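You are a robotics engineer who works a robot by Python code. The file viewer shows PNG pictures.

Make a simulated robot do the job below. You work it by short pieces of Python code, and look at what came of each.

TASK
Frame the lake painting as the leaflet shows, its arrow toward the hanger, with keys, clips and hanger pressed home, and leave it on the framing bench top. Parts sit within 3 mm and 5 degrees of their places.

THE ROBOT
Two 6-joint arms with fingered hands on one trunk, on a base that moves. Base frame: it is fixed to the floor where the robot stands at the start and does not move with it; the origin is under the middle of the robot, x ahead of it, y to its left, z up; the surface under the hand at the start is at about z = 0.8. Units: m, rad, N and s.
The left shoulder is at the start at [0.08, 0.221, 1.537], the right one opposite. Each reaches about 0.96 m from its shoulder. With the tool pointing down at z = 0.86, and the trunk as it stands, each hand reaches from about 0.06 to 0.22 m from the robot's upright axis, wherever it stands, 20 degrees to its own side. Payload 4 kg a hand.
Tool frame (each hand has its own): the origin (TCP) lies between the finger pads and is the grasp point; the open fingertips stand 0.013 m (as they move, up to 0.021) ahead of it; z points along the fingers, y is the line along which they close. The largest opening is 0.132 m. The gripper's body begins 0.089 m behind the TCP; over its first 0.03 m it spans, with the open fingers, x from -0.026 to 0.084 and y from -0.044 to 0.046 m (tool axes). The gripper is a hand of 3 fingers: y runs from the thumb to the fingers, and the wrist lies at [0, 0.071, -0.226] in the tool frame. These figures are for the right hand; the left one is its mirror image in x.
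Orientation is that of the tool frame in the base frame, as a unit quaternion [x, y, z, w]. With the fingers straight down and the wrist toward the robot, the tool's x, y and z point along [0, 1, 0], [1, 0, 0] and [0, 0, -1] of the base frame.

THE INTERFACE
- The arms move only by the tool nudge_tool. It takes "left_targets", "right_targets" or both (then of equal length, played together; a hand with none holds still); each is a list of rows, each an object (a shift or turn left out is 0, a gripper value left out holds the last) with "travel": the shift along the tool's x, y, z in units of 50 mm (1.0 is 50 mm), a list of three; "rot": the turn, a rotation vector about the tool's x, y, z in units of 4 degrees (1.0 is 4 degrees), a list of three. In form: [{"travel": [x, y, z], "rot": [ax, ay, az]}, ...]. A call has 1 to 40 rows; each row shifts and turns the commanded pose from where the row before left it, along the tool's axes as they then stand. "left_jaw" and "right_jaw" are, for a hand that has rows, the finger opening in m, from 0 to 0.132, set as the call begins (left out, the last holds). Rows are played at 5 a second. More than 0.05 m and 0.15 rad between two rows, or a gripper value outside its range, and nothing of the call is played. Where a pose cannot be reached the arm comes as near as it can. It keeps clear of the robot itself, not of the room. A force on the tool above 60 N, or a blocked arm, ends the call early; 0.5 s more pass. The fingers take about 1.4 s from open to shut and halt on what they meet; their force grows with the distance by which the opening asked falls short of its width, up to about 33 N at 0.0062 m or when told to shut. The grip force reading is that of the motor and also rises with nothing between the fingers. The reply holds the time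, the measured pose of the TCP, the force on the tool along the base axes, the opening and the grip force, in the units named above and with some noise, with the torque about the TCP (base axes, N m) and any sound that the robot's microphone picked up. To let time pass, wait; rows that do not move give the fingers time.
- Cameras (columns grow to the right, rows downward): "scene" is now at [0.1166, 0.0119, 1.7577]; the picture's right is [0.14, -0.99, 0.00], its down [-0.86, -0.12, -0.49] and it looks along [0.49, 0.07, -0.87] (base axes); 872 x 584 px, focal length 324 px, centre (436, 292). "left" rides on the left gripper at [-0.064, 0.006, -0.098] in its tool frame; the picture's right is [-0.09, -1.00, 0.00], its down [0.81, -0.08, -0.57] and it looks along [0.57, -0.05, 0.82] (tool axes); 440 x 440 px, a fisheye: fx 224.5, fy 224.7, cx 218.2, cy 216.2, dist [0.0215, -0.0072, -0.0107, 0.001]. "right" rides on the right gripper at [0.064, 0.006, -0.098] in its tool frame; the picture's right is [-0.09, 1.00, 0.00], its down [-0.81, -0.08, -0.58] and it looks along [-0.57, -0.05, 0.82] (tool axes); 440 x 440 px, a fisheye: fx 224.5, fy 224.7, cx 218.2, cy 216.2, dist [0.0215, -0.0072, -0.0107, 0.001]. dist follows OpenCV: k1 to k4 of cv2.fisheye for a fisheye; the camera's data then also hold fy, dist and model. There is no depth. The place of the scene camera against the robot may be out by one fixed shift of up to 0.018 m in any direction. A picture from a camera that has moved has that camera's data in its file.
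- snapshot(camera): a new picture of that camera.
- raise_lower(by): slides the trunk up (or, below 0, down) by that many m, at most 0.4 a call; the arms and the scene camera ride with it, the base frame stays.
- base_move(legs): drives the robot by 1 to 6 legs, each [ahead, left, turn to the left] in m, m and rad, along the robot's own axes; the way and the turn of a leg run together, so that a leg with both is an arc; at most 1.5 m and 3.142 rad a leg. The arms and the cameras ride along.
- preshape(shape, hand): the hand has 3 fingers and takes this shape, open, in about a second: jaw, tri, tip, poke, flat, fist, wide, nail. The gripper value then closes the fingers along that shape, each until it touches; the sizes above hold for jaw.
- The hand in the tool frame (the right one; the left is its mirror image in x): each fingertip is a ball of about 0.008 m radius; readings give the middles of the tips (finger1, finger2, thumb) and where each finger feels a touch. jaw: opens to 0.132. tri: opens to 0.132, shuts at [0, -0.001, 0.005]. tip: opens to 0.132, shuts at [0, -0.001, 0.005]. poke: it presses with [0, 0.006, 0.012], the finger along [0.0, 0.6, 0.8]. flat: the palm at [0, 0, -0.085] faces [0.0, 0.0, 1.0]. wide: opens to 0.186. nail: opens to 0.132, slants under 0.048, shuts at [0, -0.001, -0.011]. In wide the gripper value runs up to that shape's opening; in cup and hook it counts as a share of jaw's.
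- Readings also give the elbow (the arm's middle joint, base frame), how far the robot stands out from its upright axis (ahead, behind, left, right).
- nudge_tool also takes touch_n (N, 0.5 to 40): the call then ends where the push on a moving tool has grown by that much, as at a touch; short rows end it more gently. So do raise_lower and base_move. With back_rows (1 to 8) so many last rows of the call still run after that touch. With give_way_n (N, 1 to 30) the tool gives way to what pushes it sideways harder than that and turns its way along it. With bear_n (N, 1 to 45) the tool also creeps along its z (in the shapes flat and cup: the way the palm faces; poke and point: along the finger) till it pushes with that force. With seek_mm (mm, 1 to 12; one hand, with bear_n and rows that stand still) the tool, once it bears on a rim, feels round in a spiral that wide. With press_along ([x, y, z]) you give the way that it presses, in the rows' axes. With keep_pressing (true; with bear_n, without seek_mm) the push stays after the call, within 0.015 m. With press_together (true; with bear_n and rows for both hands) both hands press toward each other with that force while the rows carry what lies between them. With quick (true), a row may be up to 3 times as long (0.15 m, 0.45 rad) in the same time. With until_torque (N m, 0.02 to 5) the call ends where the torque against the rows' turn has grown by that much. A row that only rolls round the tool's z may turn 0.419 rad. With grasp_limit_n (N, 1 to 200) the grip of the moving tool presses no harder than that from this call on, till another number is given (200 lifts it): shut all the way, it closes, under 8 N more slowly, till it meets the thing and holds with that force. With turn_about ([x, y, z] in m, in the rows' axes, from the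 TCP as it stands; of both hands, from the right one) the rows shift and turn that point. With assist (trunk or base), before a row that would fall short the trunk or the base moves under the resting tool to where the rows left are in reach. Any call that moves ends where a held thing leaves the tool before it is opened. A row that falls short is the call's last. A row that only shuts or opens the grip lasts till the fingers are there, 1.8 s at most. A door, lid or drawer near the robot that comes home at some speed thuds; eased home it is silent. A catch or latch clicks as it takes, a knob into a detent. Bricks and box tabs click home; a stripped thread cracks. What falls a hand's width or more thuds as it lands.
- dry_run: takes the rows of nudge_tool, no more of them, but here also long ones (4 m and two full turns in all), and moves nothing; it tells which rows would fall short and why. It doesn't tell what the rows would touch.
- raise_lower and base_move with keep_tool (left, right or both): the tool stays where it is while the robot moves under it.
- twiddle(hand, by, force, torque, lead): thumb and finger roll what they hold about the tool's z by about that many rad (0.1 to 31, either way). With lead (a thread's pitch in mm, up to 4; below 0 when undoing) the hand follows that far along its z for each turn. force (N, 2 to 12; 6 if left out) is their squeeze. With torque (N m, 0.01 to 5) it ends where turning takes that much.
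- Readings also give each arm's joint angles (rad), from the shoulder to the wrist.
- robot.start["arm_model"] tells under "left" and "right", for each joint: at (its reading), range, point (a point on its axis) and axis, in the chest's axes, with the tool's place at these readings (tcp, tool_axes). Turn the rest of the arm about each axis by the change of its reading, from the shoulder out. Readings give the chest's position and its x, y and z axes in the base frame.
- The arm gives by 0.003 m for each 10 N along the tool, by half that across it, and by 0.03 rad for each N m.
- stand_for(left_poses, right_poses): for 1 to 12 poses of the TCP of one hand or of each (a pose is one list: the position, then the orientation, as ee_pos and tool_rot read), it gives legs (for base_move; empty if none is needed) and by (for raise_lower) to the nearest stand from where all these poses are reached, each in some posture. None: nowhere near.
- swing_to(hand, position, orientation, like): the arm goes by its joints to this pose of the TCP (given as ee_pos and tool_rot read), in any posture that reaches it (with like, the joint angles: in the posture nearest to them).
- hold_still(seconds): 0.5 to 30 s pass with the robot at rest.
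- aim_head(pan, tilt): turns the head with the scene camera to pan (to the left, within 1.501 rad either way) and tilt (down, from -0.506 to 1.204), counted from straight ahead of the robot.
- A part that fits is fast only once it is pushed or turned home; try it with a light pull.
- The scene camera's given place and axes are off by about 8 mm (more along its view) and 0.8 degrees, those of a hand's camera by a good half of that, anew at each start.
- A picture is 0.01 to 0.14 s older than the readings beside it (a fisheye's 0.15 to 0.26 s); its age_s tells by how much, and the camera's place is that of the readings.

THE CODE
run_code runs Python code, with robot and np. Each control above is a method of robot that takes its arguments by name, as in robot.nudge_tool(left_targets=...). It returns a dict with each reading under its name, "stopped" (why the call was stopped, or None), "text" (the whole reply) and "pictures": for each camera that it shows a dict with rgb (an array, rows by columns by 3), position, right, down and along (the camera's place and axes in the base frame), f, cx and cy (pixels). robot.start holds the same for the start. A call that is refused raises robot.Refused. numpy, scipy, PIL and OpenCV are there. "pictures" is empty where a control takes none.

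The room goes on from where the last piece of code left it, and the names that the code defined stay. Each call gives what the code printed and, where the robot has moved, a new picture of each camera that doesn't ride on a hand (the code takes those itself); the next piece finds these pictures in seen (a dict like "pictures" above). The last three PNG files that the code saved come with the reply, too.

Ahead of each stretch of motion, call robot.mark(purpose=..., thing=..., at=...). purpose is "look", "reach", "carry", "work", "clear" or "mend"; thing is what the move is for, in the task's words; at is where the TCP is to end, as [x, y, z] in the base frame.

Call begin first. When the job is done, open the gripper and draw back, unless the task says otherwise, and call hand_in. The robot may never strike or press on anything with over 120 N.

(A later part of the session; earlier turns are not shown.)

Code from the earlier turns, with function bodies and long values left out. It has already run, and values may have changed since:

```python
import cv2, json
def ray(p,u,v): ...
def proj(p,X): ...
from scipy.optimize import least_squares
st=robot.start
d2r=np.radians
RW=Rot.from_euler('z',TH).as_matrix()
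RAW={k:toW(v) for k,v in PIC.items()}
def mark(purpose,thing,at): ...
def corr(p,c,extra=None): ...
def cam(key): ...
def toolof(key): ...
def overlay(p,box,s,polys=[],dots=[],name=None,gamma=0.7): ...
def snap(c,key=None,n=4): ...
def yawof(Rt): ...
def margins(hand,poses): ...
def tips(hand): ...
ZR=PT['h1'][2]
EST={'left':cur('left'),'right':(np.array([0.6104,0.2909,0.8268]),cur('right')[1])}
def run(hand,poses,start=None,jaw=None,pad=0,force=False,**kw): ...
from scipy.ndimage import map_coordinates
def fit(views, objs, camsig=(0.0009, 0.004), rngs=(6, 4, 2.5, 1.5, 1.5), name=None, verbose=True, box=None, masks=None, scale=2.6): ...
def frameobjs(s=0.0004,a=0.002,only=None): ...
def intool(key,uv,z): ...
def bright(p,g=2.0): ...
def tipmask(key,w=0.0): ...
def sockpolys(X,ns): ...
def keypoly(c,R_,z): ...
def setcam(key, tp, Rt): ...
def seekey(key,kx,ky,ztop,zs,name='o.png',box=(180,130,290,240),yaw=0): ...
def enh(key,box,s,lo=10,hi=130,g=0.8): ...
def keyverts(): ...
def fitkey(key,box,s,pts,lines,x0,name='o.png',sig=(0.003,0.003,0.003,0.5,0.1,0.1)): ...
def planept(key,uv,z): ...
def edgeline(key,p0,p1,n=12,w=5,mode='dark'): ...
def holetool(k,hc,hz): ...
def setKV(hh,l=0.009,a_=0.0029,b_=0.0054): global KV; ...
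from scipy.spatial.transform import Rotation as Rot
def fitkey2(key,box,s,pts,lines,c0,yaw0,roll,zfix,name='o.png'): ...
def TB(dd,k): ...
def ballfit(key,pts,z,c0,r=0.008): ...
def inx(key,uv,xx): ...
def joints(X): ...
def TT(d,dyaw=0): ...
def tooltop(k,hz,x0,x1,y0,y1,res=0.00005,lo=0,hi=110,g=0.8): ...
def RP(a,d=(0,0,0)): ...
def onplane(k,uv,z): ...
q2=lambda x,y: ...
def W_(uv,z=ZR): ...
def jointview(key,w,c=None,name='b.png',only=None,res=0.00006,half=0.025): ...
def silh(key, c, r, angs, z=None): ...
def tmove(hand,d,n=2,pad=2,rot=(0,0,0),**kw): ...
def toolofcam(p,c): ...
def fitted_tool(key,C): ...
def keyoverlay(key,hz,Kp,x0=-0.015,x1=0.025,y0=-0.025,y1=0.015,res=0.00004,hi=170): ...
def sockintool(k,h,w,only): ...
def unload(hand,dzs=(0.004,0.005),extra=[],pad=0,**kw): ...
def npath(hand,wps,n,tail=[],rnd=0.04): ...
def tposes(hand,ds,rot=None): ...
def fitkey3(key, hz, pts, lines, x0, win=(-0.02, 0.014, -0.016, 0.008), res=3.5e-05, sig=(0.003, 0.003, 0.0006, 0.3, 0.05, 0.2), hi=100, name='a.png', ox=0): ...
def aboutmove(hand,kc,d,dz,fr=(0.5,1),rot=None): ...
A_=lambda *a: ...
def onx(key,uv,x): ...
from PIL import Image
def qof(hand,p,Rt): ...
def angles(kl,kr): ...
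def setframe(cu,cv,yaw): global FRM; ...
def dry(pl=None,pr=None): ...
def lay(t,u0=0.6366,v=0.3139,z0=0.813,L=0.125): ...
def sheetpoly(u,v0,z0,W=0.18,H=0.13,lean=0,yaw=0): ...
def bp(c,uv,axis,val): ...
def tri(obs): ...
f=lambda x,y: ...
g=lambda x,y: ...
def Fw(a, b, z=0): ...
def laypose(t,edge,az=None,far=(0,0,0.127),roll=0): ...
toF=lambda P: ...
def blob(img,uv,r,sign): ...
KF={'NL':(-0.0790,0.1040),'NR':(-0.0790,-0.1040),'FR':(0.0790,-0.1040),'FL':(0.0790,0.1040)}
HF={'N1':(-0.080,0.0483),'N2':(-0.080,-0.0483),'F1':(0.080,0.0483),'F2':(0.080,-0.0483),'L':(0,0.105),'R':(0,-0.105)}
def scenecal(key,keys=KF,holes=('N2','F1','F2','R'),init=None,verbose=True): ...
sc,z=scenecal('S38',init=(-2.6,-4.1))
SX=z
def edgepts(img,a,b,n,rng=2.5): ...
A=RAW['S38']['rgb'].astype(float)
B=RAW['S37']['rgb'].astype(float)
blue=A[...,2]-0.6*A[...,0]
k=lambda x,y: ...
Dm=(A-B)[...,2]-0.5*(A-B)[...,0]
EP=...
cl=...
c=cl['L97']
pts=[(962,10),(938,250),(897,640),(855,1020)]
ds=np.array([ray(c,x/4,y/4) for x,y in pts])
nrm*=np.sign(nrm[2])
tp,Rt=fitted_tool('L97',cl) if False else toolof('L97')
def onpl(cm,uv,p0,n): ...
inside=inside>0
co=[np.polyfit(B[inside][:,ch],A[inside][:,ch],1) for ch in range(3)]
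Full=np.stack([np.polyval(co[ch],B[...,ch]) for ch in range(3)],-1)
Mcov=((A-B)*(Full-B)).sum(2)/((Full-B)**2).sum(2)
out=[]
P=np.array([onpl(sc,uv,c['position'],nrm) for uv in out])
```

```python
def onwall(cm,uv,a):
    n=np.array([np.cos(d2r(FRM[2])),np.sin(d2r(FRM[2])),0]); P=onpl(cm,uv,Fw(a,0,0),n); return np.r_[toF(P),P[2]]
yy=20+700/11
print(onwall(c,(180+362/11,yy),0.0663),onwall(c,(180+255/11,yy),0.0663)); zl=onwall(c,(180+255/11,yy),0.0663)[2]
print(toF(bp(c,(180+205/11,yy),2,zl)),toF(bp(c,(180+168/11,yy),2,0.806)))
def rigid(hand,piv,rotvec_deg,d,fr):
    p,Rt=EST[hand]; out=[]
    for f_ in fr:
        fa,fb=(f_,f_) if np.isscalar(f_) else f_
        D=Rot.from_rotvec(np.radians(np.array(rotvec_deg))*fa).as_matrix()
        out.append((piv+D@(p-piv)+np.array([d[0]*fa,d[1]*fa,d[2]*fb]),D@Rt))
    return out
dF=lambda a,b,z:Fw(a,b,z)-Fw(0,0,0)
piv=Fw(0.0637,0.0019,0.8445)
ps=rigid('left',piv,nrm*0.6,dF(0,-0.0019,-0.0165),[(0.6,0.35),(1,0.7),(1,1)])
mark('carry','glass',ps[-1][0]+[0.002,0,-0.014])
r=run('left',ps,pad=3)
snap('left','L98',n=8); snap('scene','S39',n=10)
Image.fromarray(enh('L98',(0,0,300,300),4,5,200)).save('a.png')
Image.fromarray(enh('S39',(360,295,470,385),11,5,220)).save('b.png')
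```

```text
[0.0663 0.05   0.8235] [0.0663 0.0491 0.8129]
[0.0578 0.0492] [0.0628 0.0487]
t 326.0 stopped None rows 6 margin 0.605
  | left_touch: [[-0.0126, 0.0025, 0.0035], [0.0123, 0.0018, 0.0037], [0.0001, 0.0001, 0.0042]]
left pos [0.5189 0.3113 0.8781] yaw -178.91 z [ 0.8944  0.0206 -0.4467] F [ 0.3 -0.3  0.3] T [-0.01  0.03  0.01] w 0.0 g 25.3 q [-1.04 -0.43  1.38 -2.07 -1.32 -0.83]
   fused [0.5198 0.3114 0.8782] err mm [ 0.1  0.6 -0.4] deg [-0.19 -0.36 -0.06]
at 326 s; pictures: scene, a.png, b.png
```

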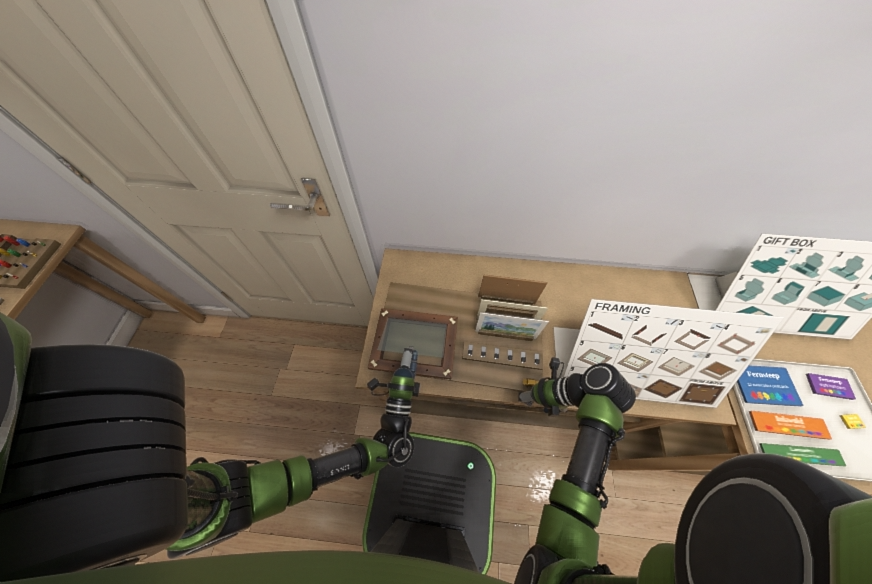

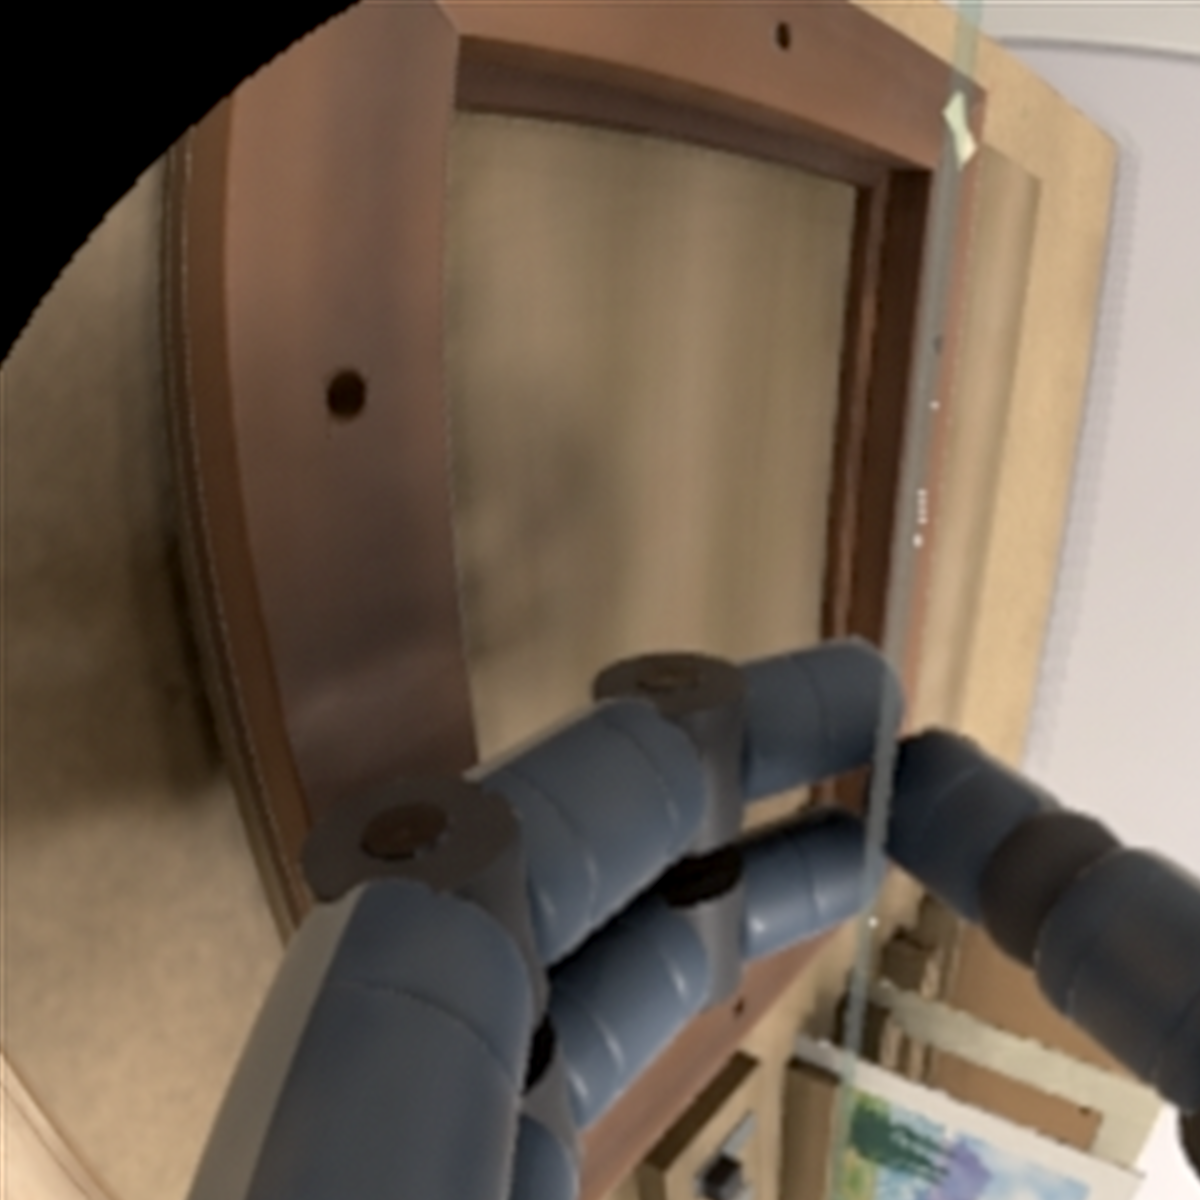

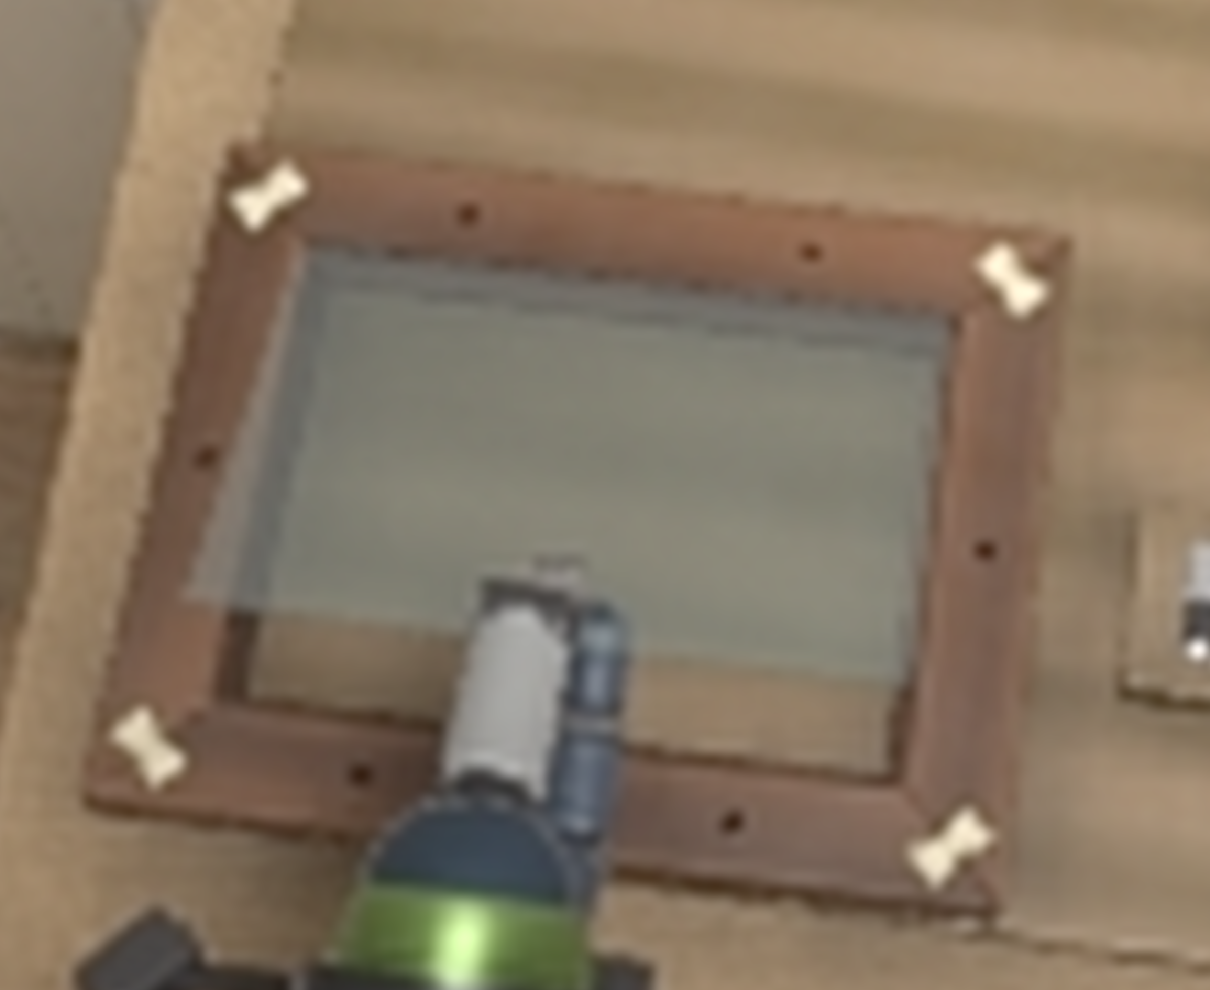

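```python
def glassmeas(sk,lk,pts,ref='S37'):
    sc,z=scenecal(sk,holes=('N1','N2','F1','F2','R'),verbose=True)
    Xl,cl,E=fit(lk,frameobjs(0.00001,0.00001,only=('R2','R3','R4')),camsig=(0.002,0.006),verbose=False); c=cl[lk]
    ds=np.array([ray(c,x/4,y/4) for x,y in pts]); n=np.linalg.svd(ds)[2][-1]; n*=np.sign(n[2])
    tp,Rt=fitted_tool(lk,cl); print('tool(F)',(toF(tp)*1e3).round(2),round(tp[2],4),'yaw rel',round((yawof(np.c_[Rt[:,2],-Rt[:,0],Rt[:,1]])-90-FRM[2]+180)%360-180,2),'roll',np.degrees(-Rt[2,0]).round(2),'tilt',np.degrees(np.arccos(n[2])).round(2),'n_b',np.degrees(n@dF(0,1,0)).round(2))
    A=RAW[sk]['rgb'].astype(float); B=RAW[ref]['rgb'].astype(float); blue=A[...,2]-0.6*A[...,0]; Dm=(A-B)[...,2]-0.5*(A-B)[...,0]
    def P3(a,b): 
        q=Fw(a,b,0); q[2]=(c['position']@n-q@n)/n[2]; return proj(sc,q)
    EP={'left':edgepts(blue,P3(0.035,0.091),P3(-0.045,0.091),8,2),'far':edgepts(Dm,P3(0.064,-0.04),P3(0.064,-0.08),4,2),'right':edgepts(Dm,P3(0.052,-0.0905),P3(-0.048,-0.0905),9,2),'near':np.r_[edgepts(Dm,P3(-0.056,-0.03),P3(-0.056,-0.078),5,2),edgepts(blue,P3(-0.056,0.03),P3(-0.056,0.068),4,2)]}
    for e,U in EP.items():
        P=np.array([onpl(sc,uv,c['position'],n) for uv in U]); F=toF(P)*1e3; i=0 if e in('left','right') else 1
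        co=np.polyfit(F[:,i],F[:,1-i],1); print(e,'mean',F.mean(0).round(2),'z',(P[:,2].mean()*1e3).round(1),'slope deg',np.degrees(co[0]).round(2),F[:,1-i].round(1))
    return sc,c,n
print('before'); _=glassmeas('S38','L97',[(962,10),(938,250),(897,640),(855,1020)]) if False else None
tp,Rt=fitted_tool('L97',cl); print('tool before',(toF(tp)*1e3).round(2),tp[2],round((yawof(np.c_[Rt[:,2],-Rt[:,0],Rt[:,1]])-90-FRM[2]+180)%360-180,2))
sc,c,nrm=glassmeas('S39','L98',[(968,10),(938,250),(897,640),(855,1020)])
```

```text
before
tool before [-51.02   1.85] 0.8939053794077777 -0.54
scene corr mm [ 2.6 -4.9  2.5] deg [-0.43  0.77  0.39] res px [[-0.02, 0.02], [0.01, -0.08], [-0.01, 0.05], [0.02, -0.0], [-0.23, 0.14], [0.14, 0.06], [-0.06, -0.2], [0.13, 0.07], [0.03, 0.09]]
tool(F) [-50.8   -0.57] 0.8769 yaw rel 0.02 roll -0.25 tilt 22.72 n_b 0.07
left mean [-5.8  91.16] z 857.8 slope deg 0.16 [91.4 91.1 91.  91.1 91.6 91.  91.  91.1]
far mean [ 63.74 -60.02] z 828.8 slope deg 0.43 [63.9 63.7 63.6 63.7]
right mean [  0.66 -89.66] z 855.3 slope deg 0.33 [-89.5 -89.3 -89.5 -89.8 -89.3 -90.  -89.8 -89.8 -90.1]
near mean [-55.9   -8.26] z 878.9 slope deg -0.54 [-55.5 -55.5 -55.4 -55.3 -55.5 -56.6 -56.3 -56.3 -56.7]
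at 326 s; pictures: none, as the robot has not moved
```

```python
ps=rigid('left',piv,[0,0,0],dF(0.0012,-0.0005,-0.0146),[(0.8,0.2),(1,0.45),(1,0.75),(1,1)])
r=run('left',ps,pad=3)
print(RW.T@st['left_mean force'])
snap('left','L99',n=8); snap('scene','S40',n=10)
Image.fromarray(enh('L99',(0,0,300,300),4,5,200)).save('a.png')
Image.fromarray(enh('S40',(360,295,470,385),11,5,220)).save('b.png')
```

```text
t 327.5 stopped None rows 7 margin 0.527
  | left_touch: [[-0.0115, 0.0014, 0.0041], [0.011, 0.0016, 0.0038], [-0.0004, -0.0001, 0.0038]]
left pos [0.5224 0.3101 0.863 ] yaw -178.91 z [ 0.8944  0.0206 -0.4467] F [-0.4 -0.6 -0.7] T [-0.01  0.    0.02] w 0.0 g 25.1 q [-1.04 -0.39  1.3  -2.08 -1.34 -0.79]
   fused [0.5224 0.311  0.8632] err mm [ 1.4  0.6 -0.8] deg [-0.04  0.05  0.  ]
[-0.2472  0.0387 -0.36  ]
at 328 s; pictures: scene, a.png, b.png
```

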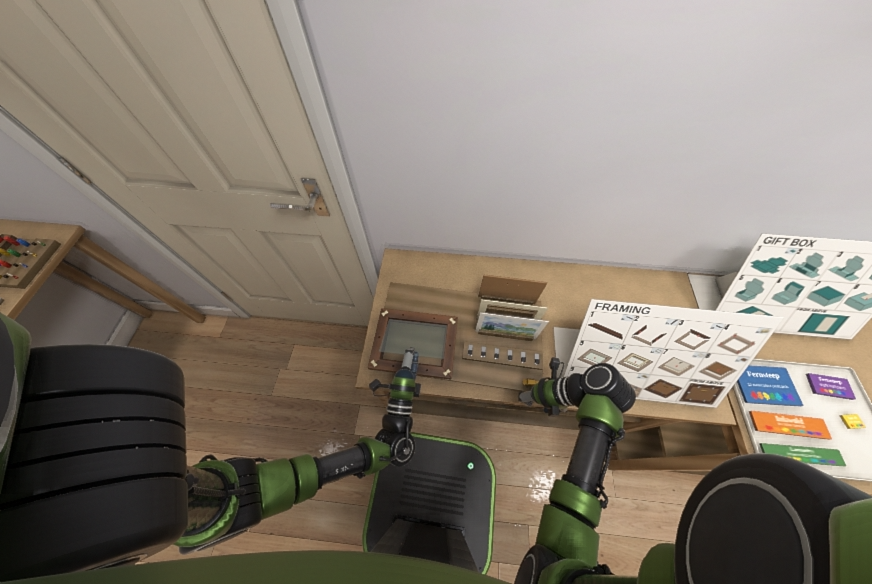

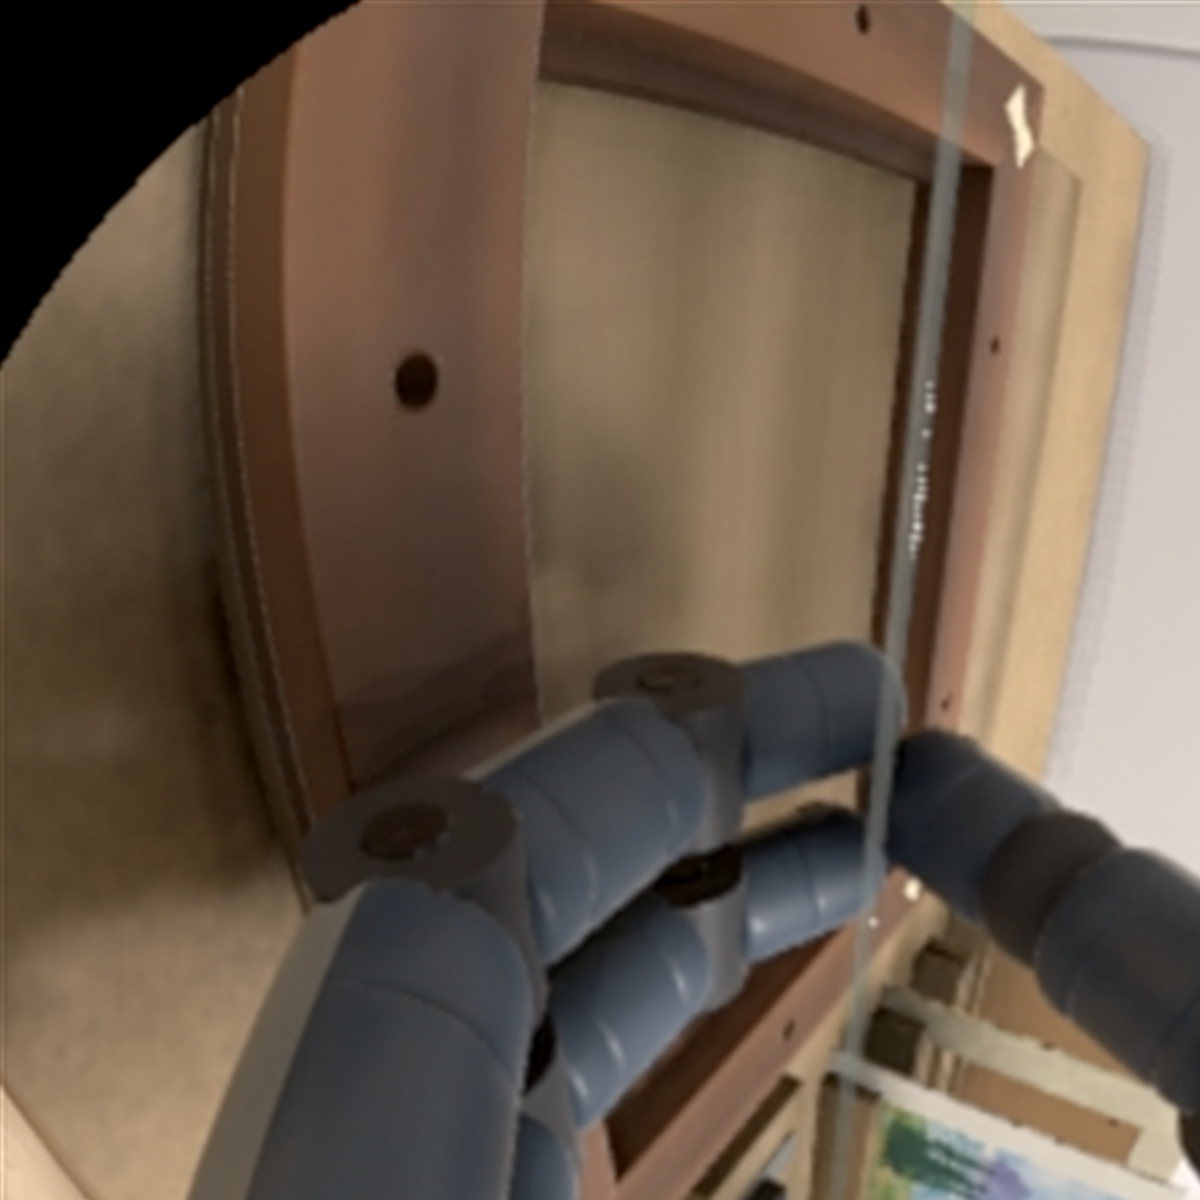

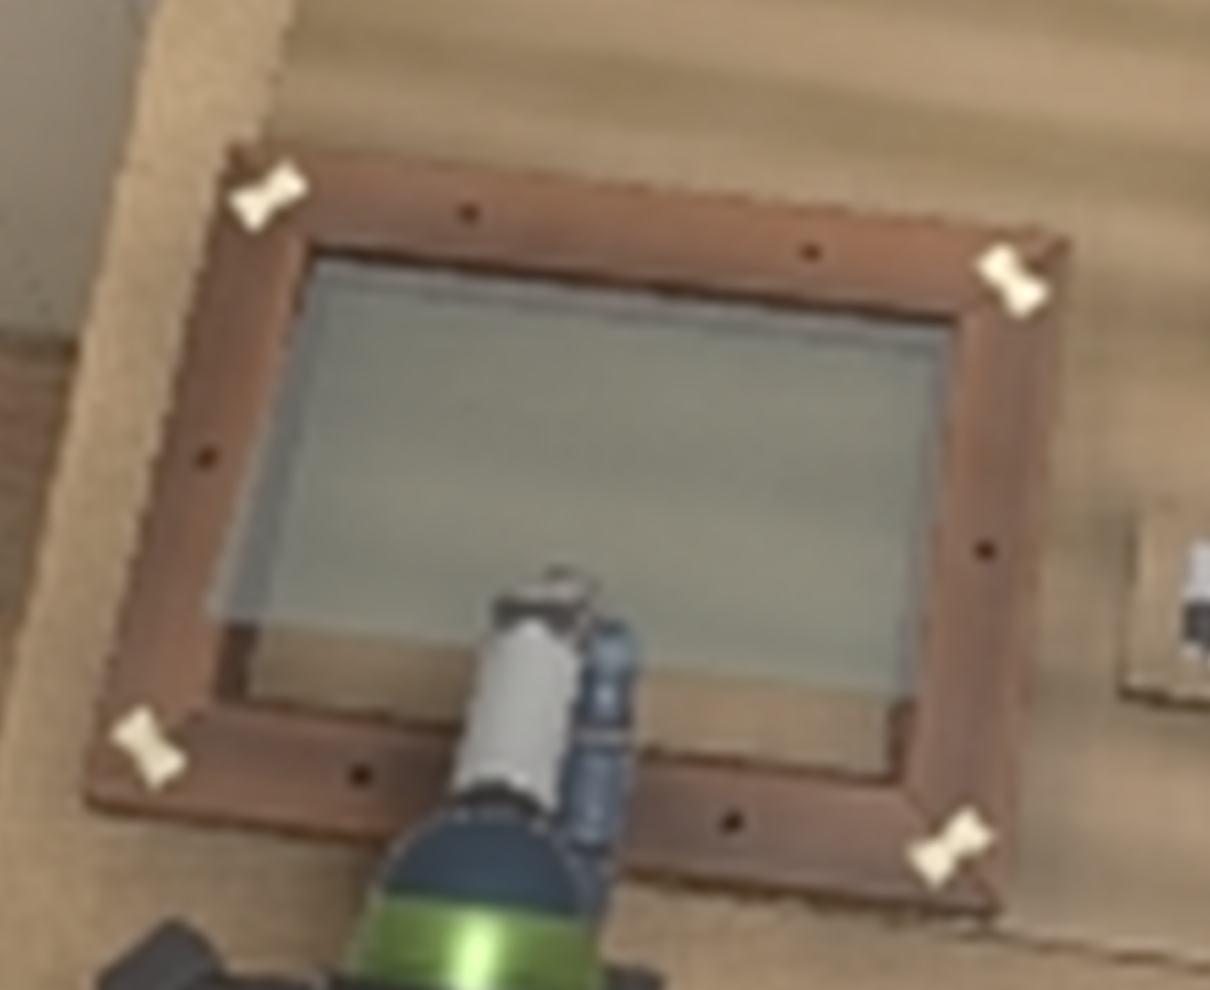

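```python
sc,c,nrm=glassmeas('S40','L99',[(963,10),(934,250),(896,640),(854,1020)])
for a in (0.064,0.066): 
    q=Fw(a,0,0); print(a,(c['position']@nrm-q@nrm)/nrm[2])
print(tips('left'),EST['left'][0])
import inspect
```

```text
scene corr mm [ 2.7 -4.7  2.2] deg [-0.44  0.77  0.41] res px [[-0.02, -0.0], [0.03, -0.06], [-0.04, 0.02], [0.03, -0.0], [-0.24, 0.1], [0.17, 0.06], [-0.1, -0.07], [0.14, 0.06], [0.04, 0.1]]
tool(F) [-49.24  -1.97] 0.8618 yaw rel 0.01 roll -0.21 tilt 22.96 n_b 0.21
left mean [-6.11 89.85] z 842.8 slope deg 0.35 [89.3 90.  90.7 90.3 90.1 89.5 89.5 89.3]
far mean [ 68.52 -59.87] z 811.8 slope deg -0.27 [68.4 68.4 68.9 68.4]
right mean [  0.67 -90.61] z 840.7 slope deg 0.15 [-90.3 -90.9 -90.  -91.  -90.5 -90.7 -90.9 -90.3 -91. ]
near mean [-54.46  -8.15] z 863.7 slope deg -0.71 [-54.3 -54.3 -53.5 -54.  -53.4 -55.2 -54.9 -55.2 -55.3]
0.064 0.8134780263379047
0.066 0.8126308812926436
[[-0.0124  0.0074  0.0042]
 [ 0.0121  0.0065  0.0049]
 [ 0.0003 -0.0058  0.003 ]] [0.5211 0.3105 0.8639]
at 328 s; pictures: none, as the robot has not moved
```

```python
def rollplan(TCPf,t0,phi0,Fp,w=0.044,beta=29,ts=(34,40,46,52,58,65,72),phis=None,H=130,zend=833.3):
    # TCPf: fitted (a,z) mm of the TCP now; Fp: pivot (a,z) mm. returns list of (da,dz,t)
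    ax=lambda t:(np.array([-np.sin(d2r(t)),-np.cos(d2r(t))]),np.array([np.cos(d2r(t)),-np.sin(d2r(t))]))
    y,z=ax(t0); C0=np.array(TCPf)+7*y+4.6*z; e=lambda f:np.array([-np.cos(d2r(f)),np.sin(d2r(f))]); n=lambda f:np.array([-np.sin(d2r(f)),-np.cos(d2r(f))])
    Fp=np.array(Fp); d0=H-(C0-Fp)@e(phi0); m0=phi0-(t0-42); ds=d0-8*d2r(m0); print('d0',d0,'d*',ds,'n',(C0-Fp)@n(phi0))
    def ball(t,f):
        psi=t-beta
        if psi<f: return Fp+(H-(d0-8*d2r(m0-(f-psi))))*e(f)+8*n(f)
        return Fp+H*e(f)+ds*np.array([np.cos(d2r(psi)),-np.sin(d2r(psi))])-8*np.array([np.sin(d2r(psi)),np.cos(d2r(psi))])
    fs=np.linspace(5,25,401); fe=fs[np.argmin([abs(ball(ts[-1],f)[1]-zend) for f in fs])]
    phis=np.linspace(fe+3.2,fe,len(ts)) if phis is None else phis; out=[]
    for t,f in zip(ts,phis):
        C=ball(t,f); y,z=ax(t); T=C-(w*500+8)*y-5.3*z; J=C-24*np.array([np.cos(d2r(t-beta)),-np.sin(d2r(t-beta))]); Th=T-(w*500+9)*y+4*z
        print('t',t,'phi %.1f'%f,'ball',C.round(1),'joint bottom %.1f'%(J[1]-9.5),'thumb gap %.1f'%(-(Th-Fp)@n(f)-10),'TCP',T.round(1)); out.append((*(T-TCPf),t))
    return out
p,Rt=EST['left']; t0=np.degrees(np.arcsin(-Rt[2,2])); print(t0)
RP=rollplan((-49.24,861.8),t0,23.0,(65.5,813.0))
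def rollposes(RP,db=0):
    p,Rt=EST['left']; t0=np.degrees(np.arcsin(-Rt[2,2])); bax=dF(0,1,0)
    return [(p+dF(da*1e-3,db*1e-3,dz*1e-3),Rot.from_rotvec(bax*d2r(t-t0)).as_matrix()@Rt) for da,dz,t in RP]
ps=rollposes(RP); print([np.degrees(np.arcsin(-a[1][2,2])).round(1) for a in ps],margins('left',ps))
```

```text
26.602051762847967
d0 9.464722837277549 d* 4.103357855288305 n 7.18702497987094
t 34 phi 16.1 ball [-56.2 839.7] joint bottom 832.3 thumb gap 40.4 TCP [-43.8 867.5]
t 40 phi 15.5 ball [-57.3 838.8] joint bottom 833.9 thumb gap 38.1 TCP [-42.1 865.2]
t 46 phi 15.0 ball [-58.5 837.8] joint bottom 835.3 thumb gap 34.8 TCP [-40.6 862.4]
t 52 phi 14.5 ball [-59.7 836.5] joint bottom 836.3 thumb gap 30.6 TCP [-39.4 859.1]
t 58 phi 13.9 ball [-61.  835.3] joint bottom 837.4 thumb gap 25.9 TCP [-38.3 855.7]
t 65 phi 13.4 ball [-62.4 834.2] joint bottom 838.8 thumb gap 19.9 TCP [-37.4 851.7]
t 72 phi 12.9 ball [-63.7 833.3] joint bottom 840.1 thumb gap 13.4 TCP [-36.8 847.6]
[np.float64(34.0), np.float64(40.0), np.float64(46.0), np.float64(52.0), np.float64(58.0), np.float64(65.0), np.float64(72.0)] (0.675, 0.29)
at 328 s; pictures: none, as the robot has not moved
```

```python
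print(st['time'],st['left_width'],st['left_finger_force'],EST['left'][0])
assert st['left_finger_force']>20
mark('carry','glass',ps[-1][0])
r=run('left',ps,jaw=0.044,pad=3)
snap('left','L100',n=8); snap('scene','S41',n=8)
Image.fromarray(enh('L100',(0,0,440,440),3,5,200)).save('a.png')
Image.fromarray(enh('S41',(360,295,470,385),11,5,220)).save('b.png')
```

```text
327.5 0.0 25.1 [0.5211 0.3105 0.8639]
t 329.6 stopped None rows 10 margin 0.675
left pos [0.5347 0.3118 0.8484] yaw -178.87 z [ 0.3079  0.0048 -0.9514] F [-0.5 -0.1 -0.9] T [-0.01 -0.02 -0.02] w 0.0451 g 0.1 q [-0.57 -0.41  1.8  -0.88 -0.66 -2.03]
   fused [0.5348 0.3112 0.8486] err mm [ 1.3  0.5 -1.1] deg [-0.15  0.1  -0.05]
at 330 s; pictures: scene, a.png, b.png
```

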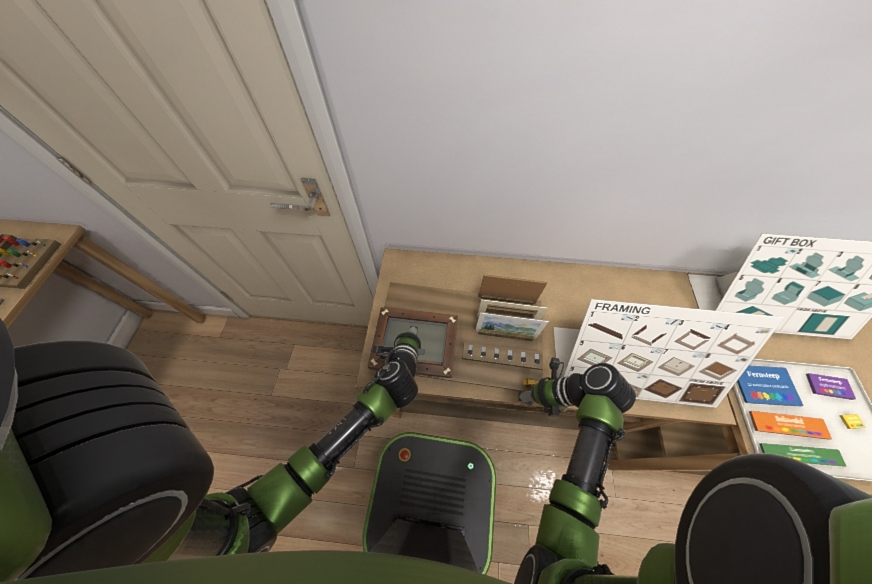

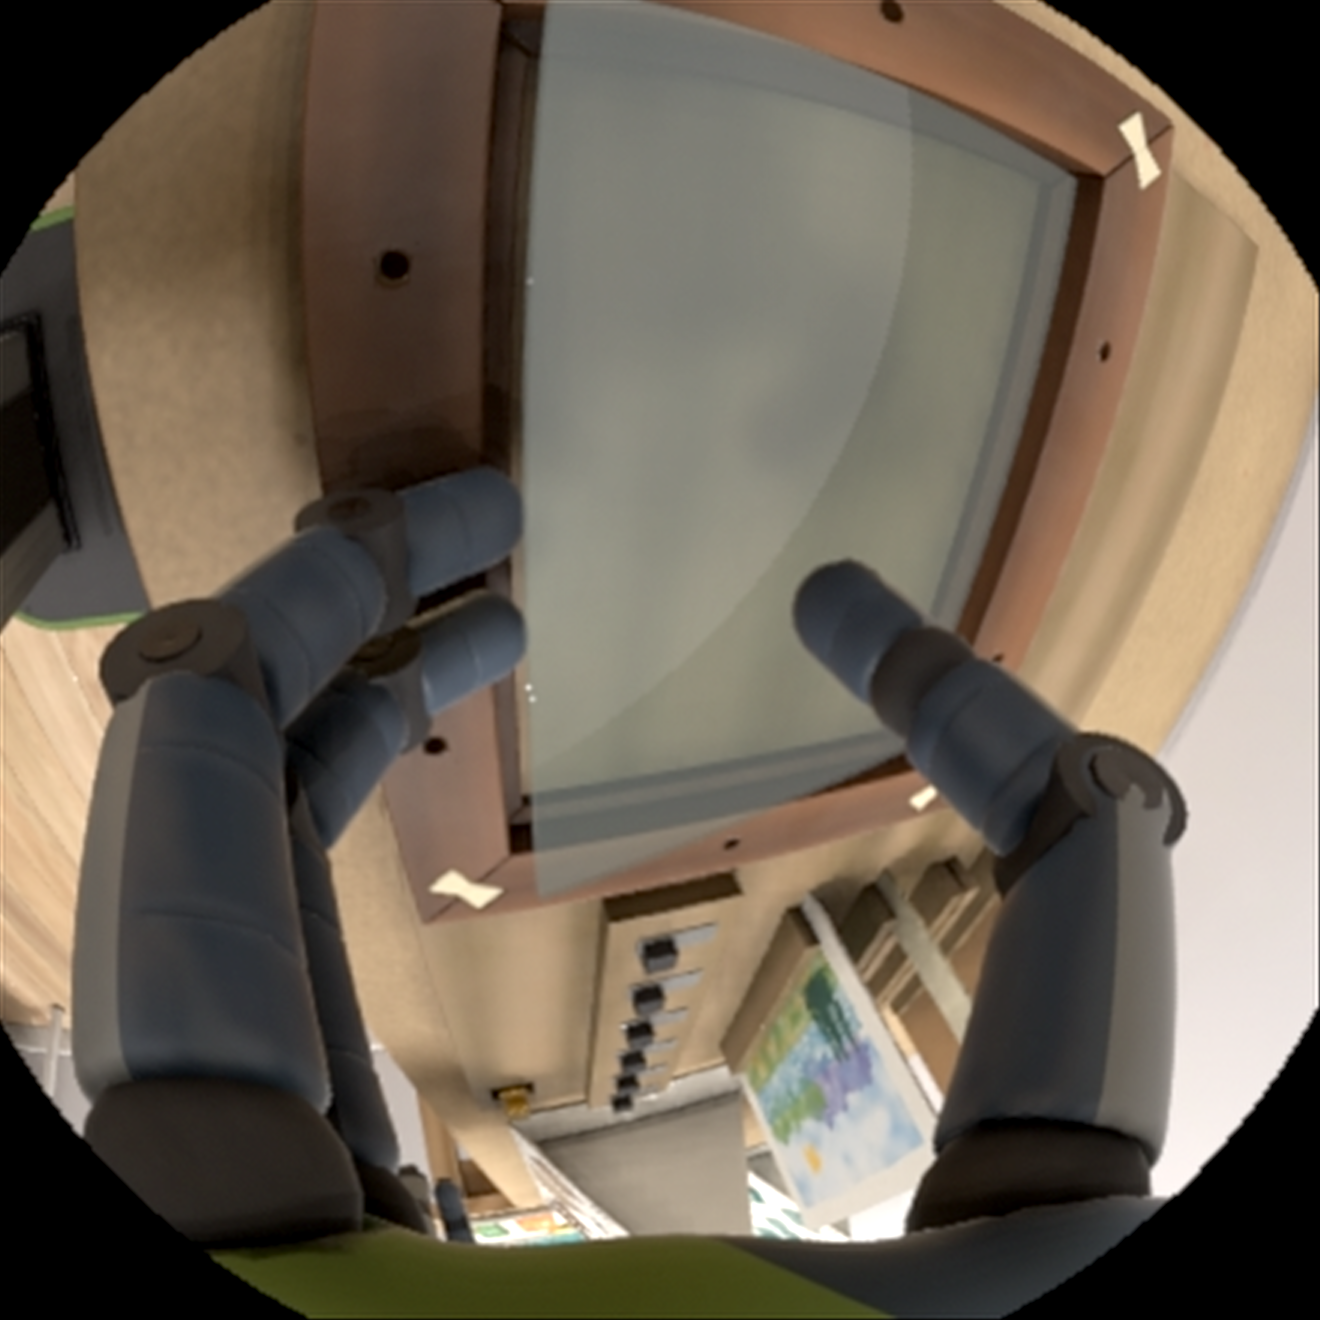

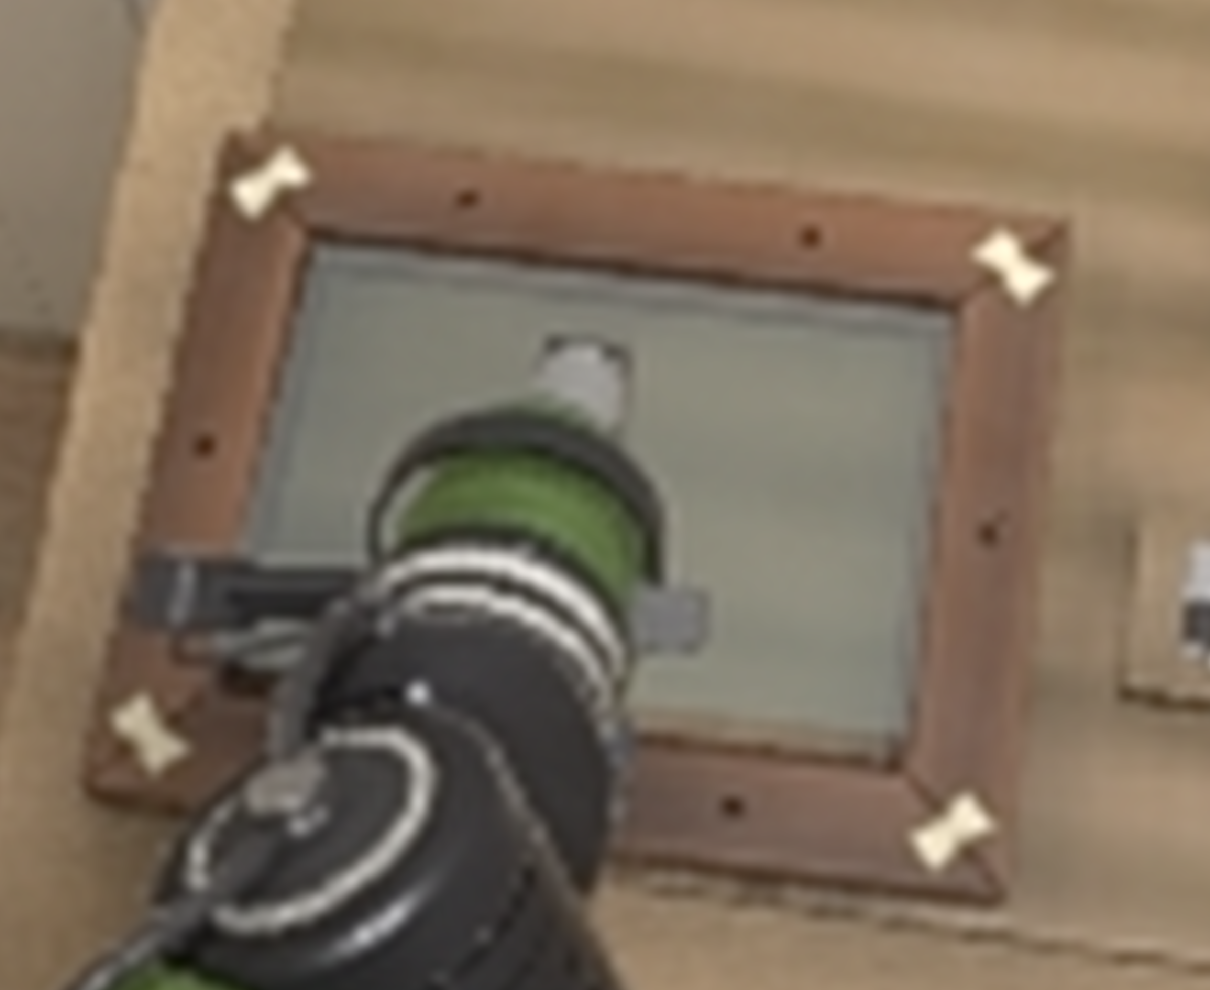

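```python
def framefromscene(key,keys=('NL','NR','FR','FL'),holes=('N2','F1','F2','R','L'),guess=(0,0)):
    global SX
    s=cam(key); c0=corr(s,np.zeros(6),SX); ref=corr(cam('S38'),np.zeros(6),SX)   # camera is still: keep the pose of S38
    names=list(keys)+list(holes); out={}
    for n in names:
        k_=n in KF; f0=KF[n] if k_ else HF[n]
        uv=blob(s['rgb'],proj(ref,Fw(f0[0]+guess[0],f0[1]+guess[1],ZR)),4.5 if k_ else 2.2,1 if k_ else -1); out[n]=bp(ref,uv,2,ZR)[:2]
    Pm=np.array([KF[n] if n in KF else HF[n] for n in names]); Q=np.array([out[n] for n in names]); w=np.array([1 if n in KF else 0.5 for n in names])[:,None]
    def f(x):
        c,s_=np.cos(x[2]),np.sin(x[2]); P2=Pm+np.c_[np.zeros(len(Pm)),Pm[:,0]*x[3]]
        return ((x[:2]+P2@np.array([[c,s_],[-s_,c]])-Q)*w).ravel()*1e3
    sol=least_squares(f,[FRM[0],FRM[1],d2r(FRM[2]),0],x_scale=1e-3); x=sol.x
    print(key,'frame',x[:2].round(4),'yaw %.2f skew %.2f'%(np.degrees(x[2]),np.degrees(x[3])),'rms %.2f'%np.sqrt(np.mean(sol.fun**2)))
    return x
framefromscene('S38',holes=('N2','F1','F2','R')); framefromscene('S40'); x=framefromscene('S41',guess=(0.004,0))
old=FRM.copy(); setframe(x[0],x[1],np.degrees(x[2]))
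Xl,cl,E=fit('L100',frameobjs(0.001,0.01),camsig=(0.0015,0.004))
tp,Rt=fitted_tool('L100',cl); print('tool F',toF(tp)*1e3,tp[2],'balls',[(np.r_[toF(tp+Rt@t),(tp+Rt@t)[2]]*1e3).round(1).tolist() for t in tips('left')])
```

```text
S38 frame [0.5706 0.3139] yaw 1.20 skew 0.01 rms 0.12
S40 frame [0.5705 0.3138] yaw 1.12 skew 0.01 rms 0.15
S41 frame [0.5746 0.3146] yaw 1.22 skew -0.11 rms 0.37
 cam L100 d mm [-0.9  -0.11 -1.6 ] deg [-0.02 -0.13  0.02]
  R1 [0.577  0.2097 0.8238] yaw -88.68  n 159 mad 0.18
  R2 [0.4948 0.3131 0.8238] yaw 181.04  n 130 mad 0.20
  R3 [0.5725 0.4196 0.8238] yaw 91.08  n 72 mad 0.19
  R4 [0.6543 0.316  0.8238] yaw 1.31  n 147 mad 0.13
tool F [-40.3954  -3.2488] 0.8472550221832958 balls [[-68.4, 8.3, 833.3], [-68.5, -15.2, 833.1], [-10.0, -3.0, 853.0]]
at 330 s; pictures: none, as the robot has not moved
```

```python
p,Rt=EST['left']
ps=[(p+dF(a*1e-3,0,z*1e-3),Rt) for a,z in((-2,0),(-4,0),(-6,0),(-8,0.5),(-9,4))]
mark('clear','glass',ps[-1][0])
r=run('left',ps,pad=3)
snap('left','L101',n=8); snap('scene','S42',n=8)
Image.fromarray(enh('L101',(0,0,440,440),3,5,200)).save('a.png')
Image.fromarray(enh('S42',(360,295,470,385),11,5,220)).save('b.png')
```

```text
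t 331.3 stopped None rows 8 margin 0.723
left pos [0.5249 0.31   0.8531] yaw -178.90 z [ 0.308   0.0076 -0.9514] F [ 0.2  0.3 -0.1] T [0.02 0.01 0.  ] w 0.0449 g 0.1 q [-0.6  -0.44  1.82 -0.9  -0.69 -2.01]
   fused [0.5249 0.3101 0.8534] err mm [ 0.2 -0.5 -0.1] deg [ 0.11 -0.03  0.02]
at 331 s; pictures: scene, a.png, b.png
```

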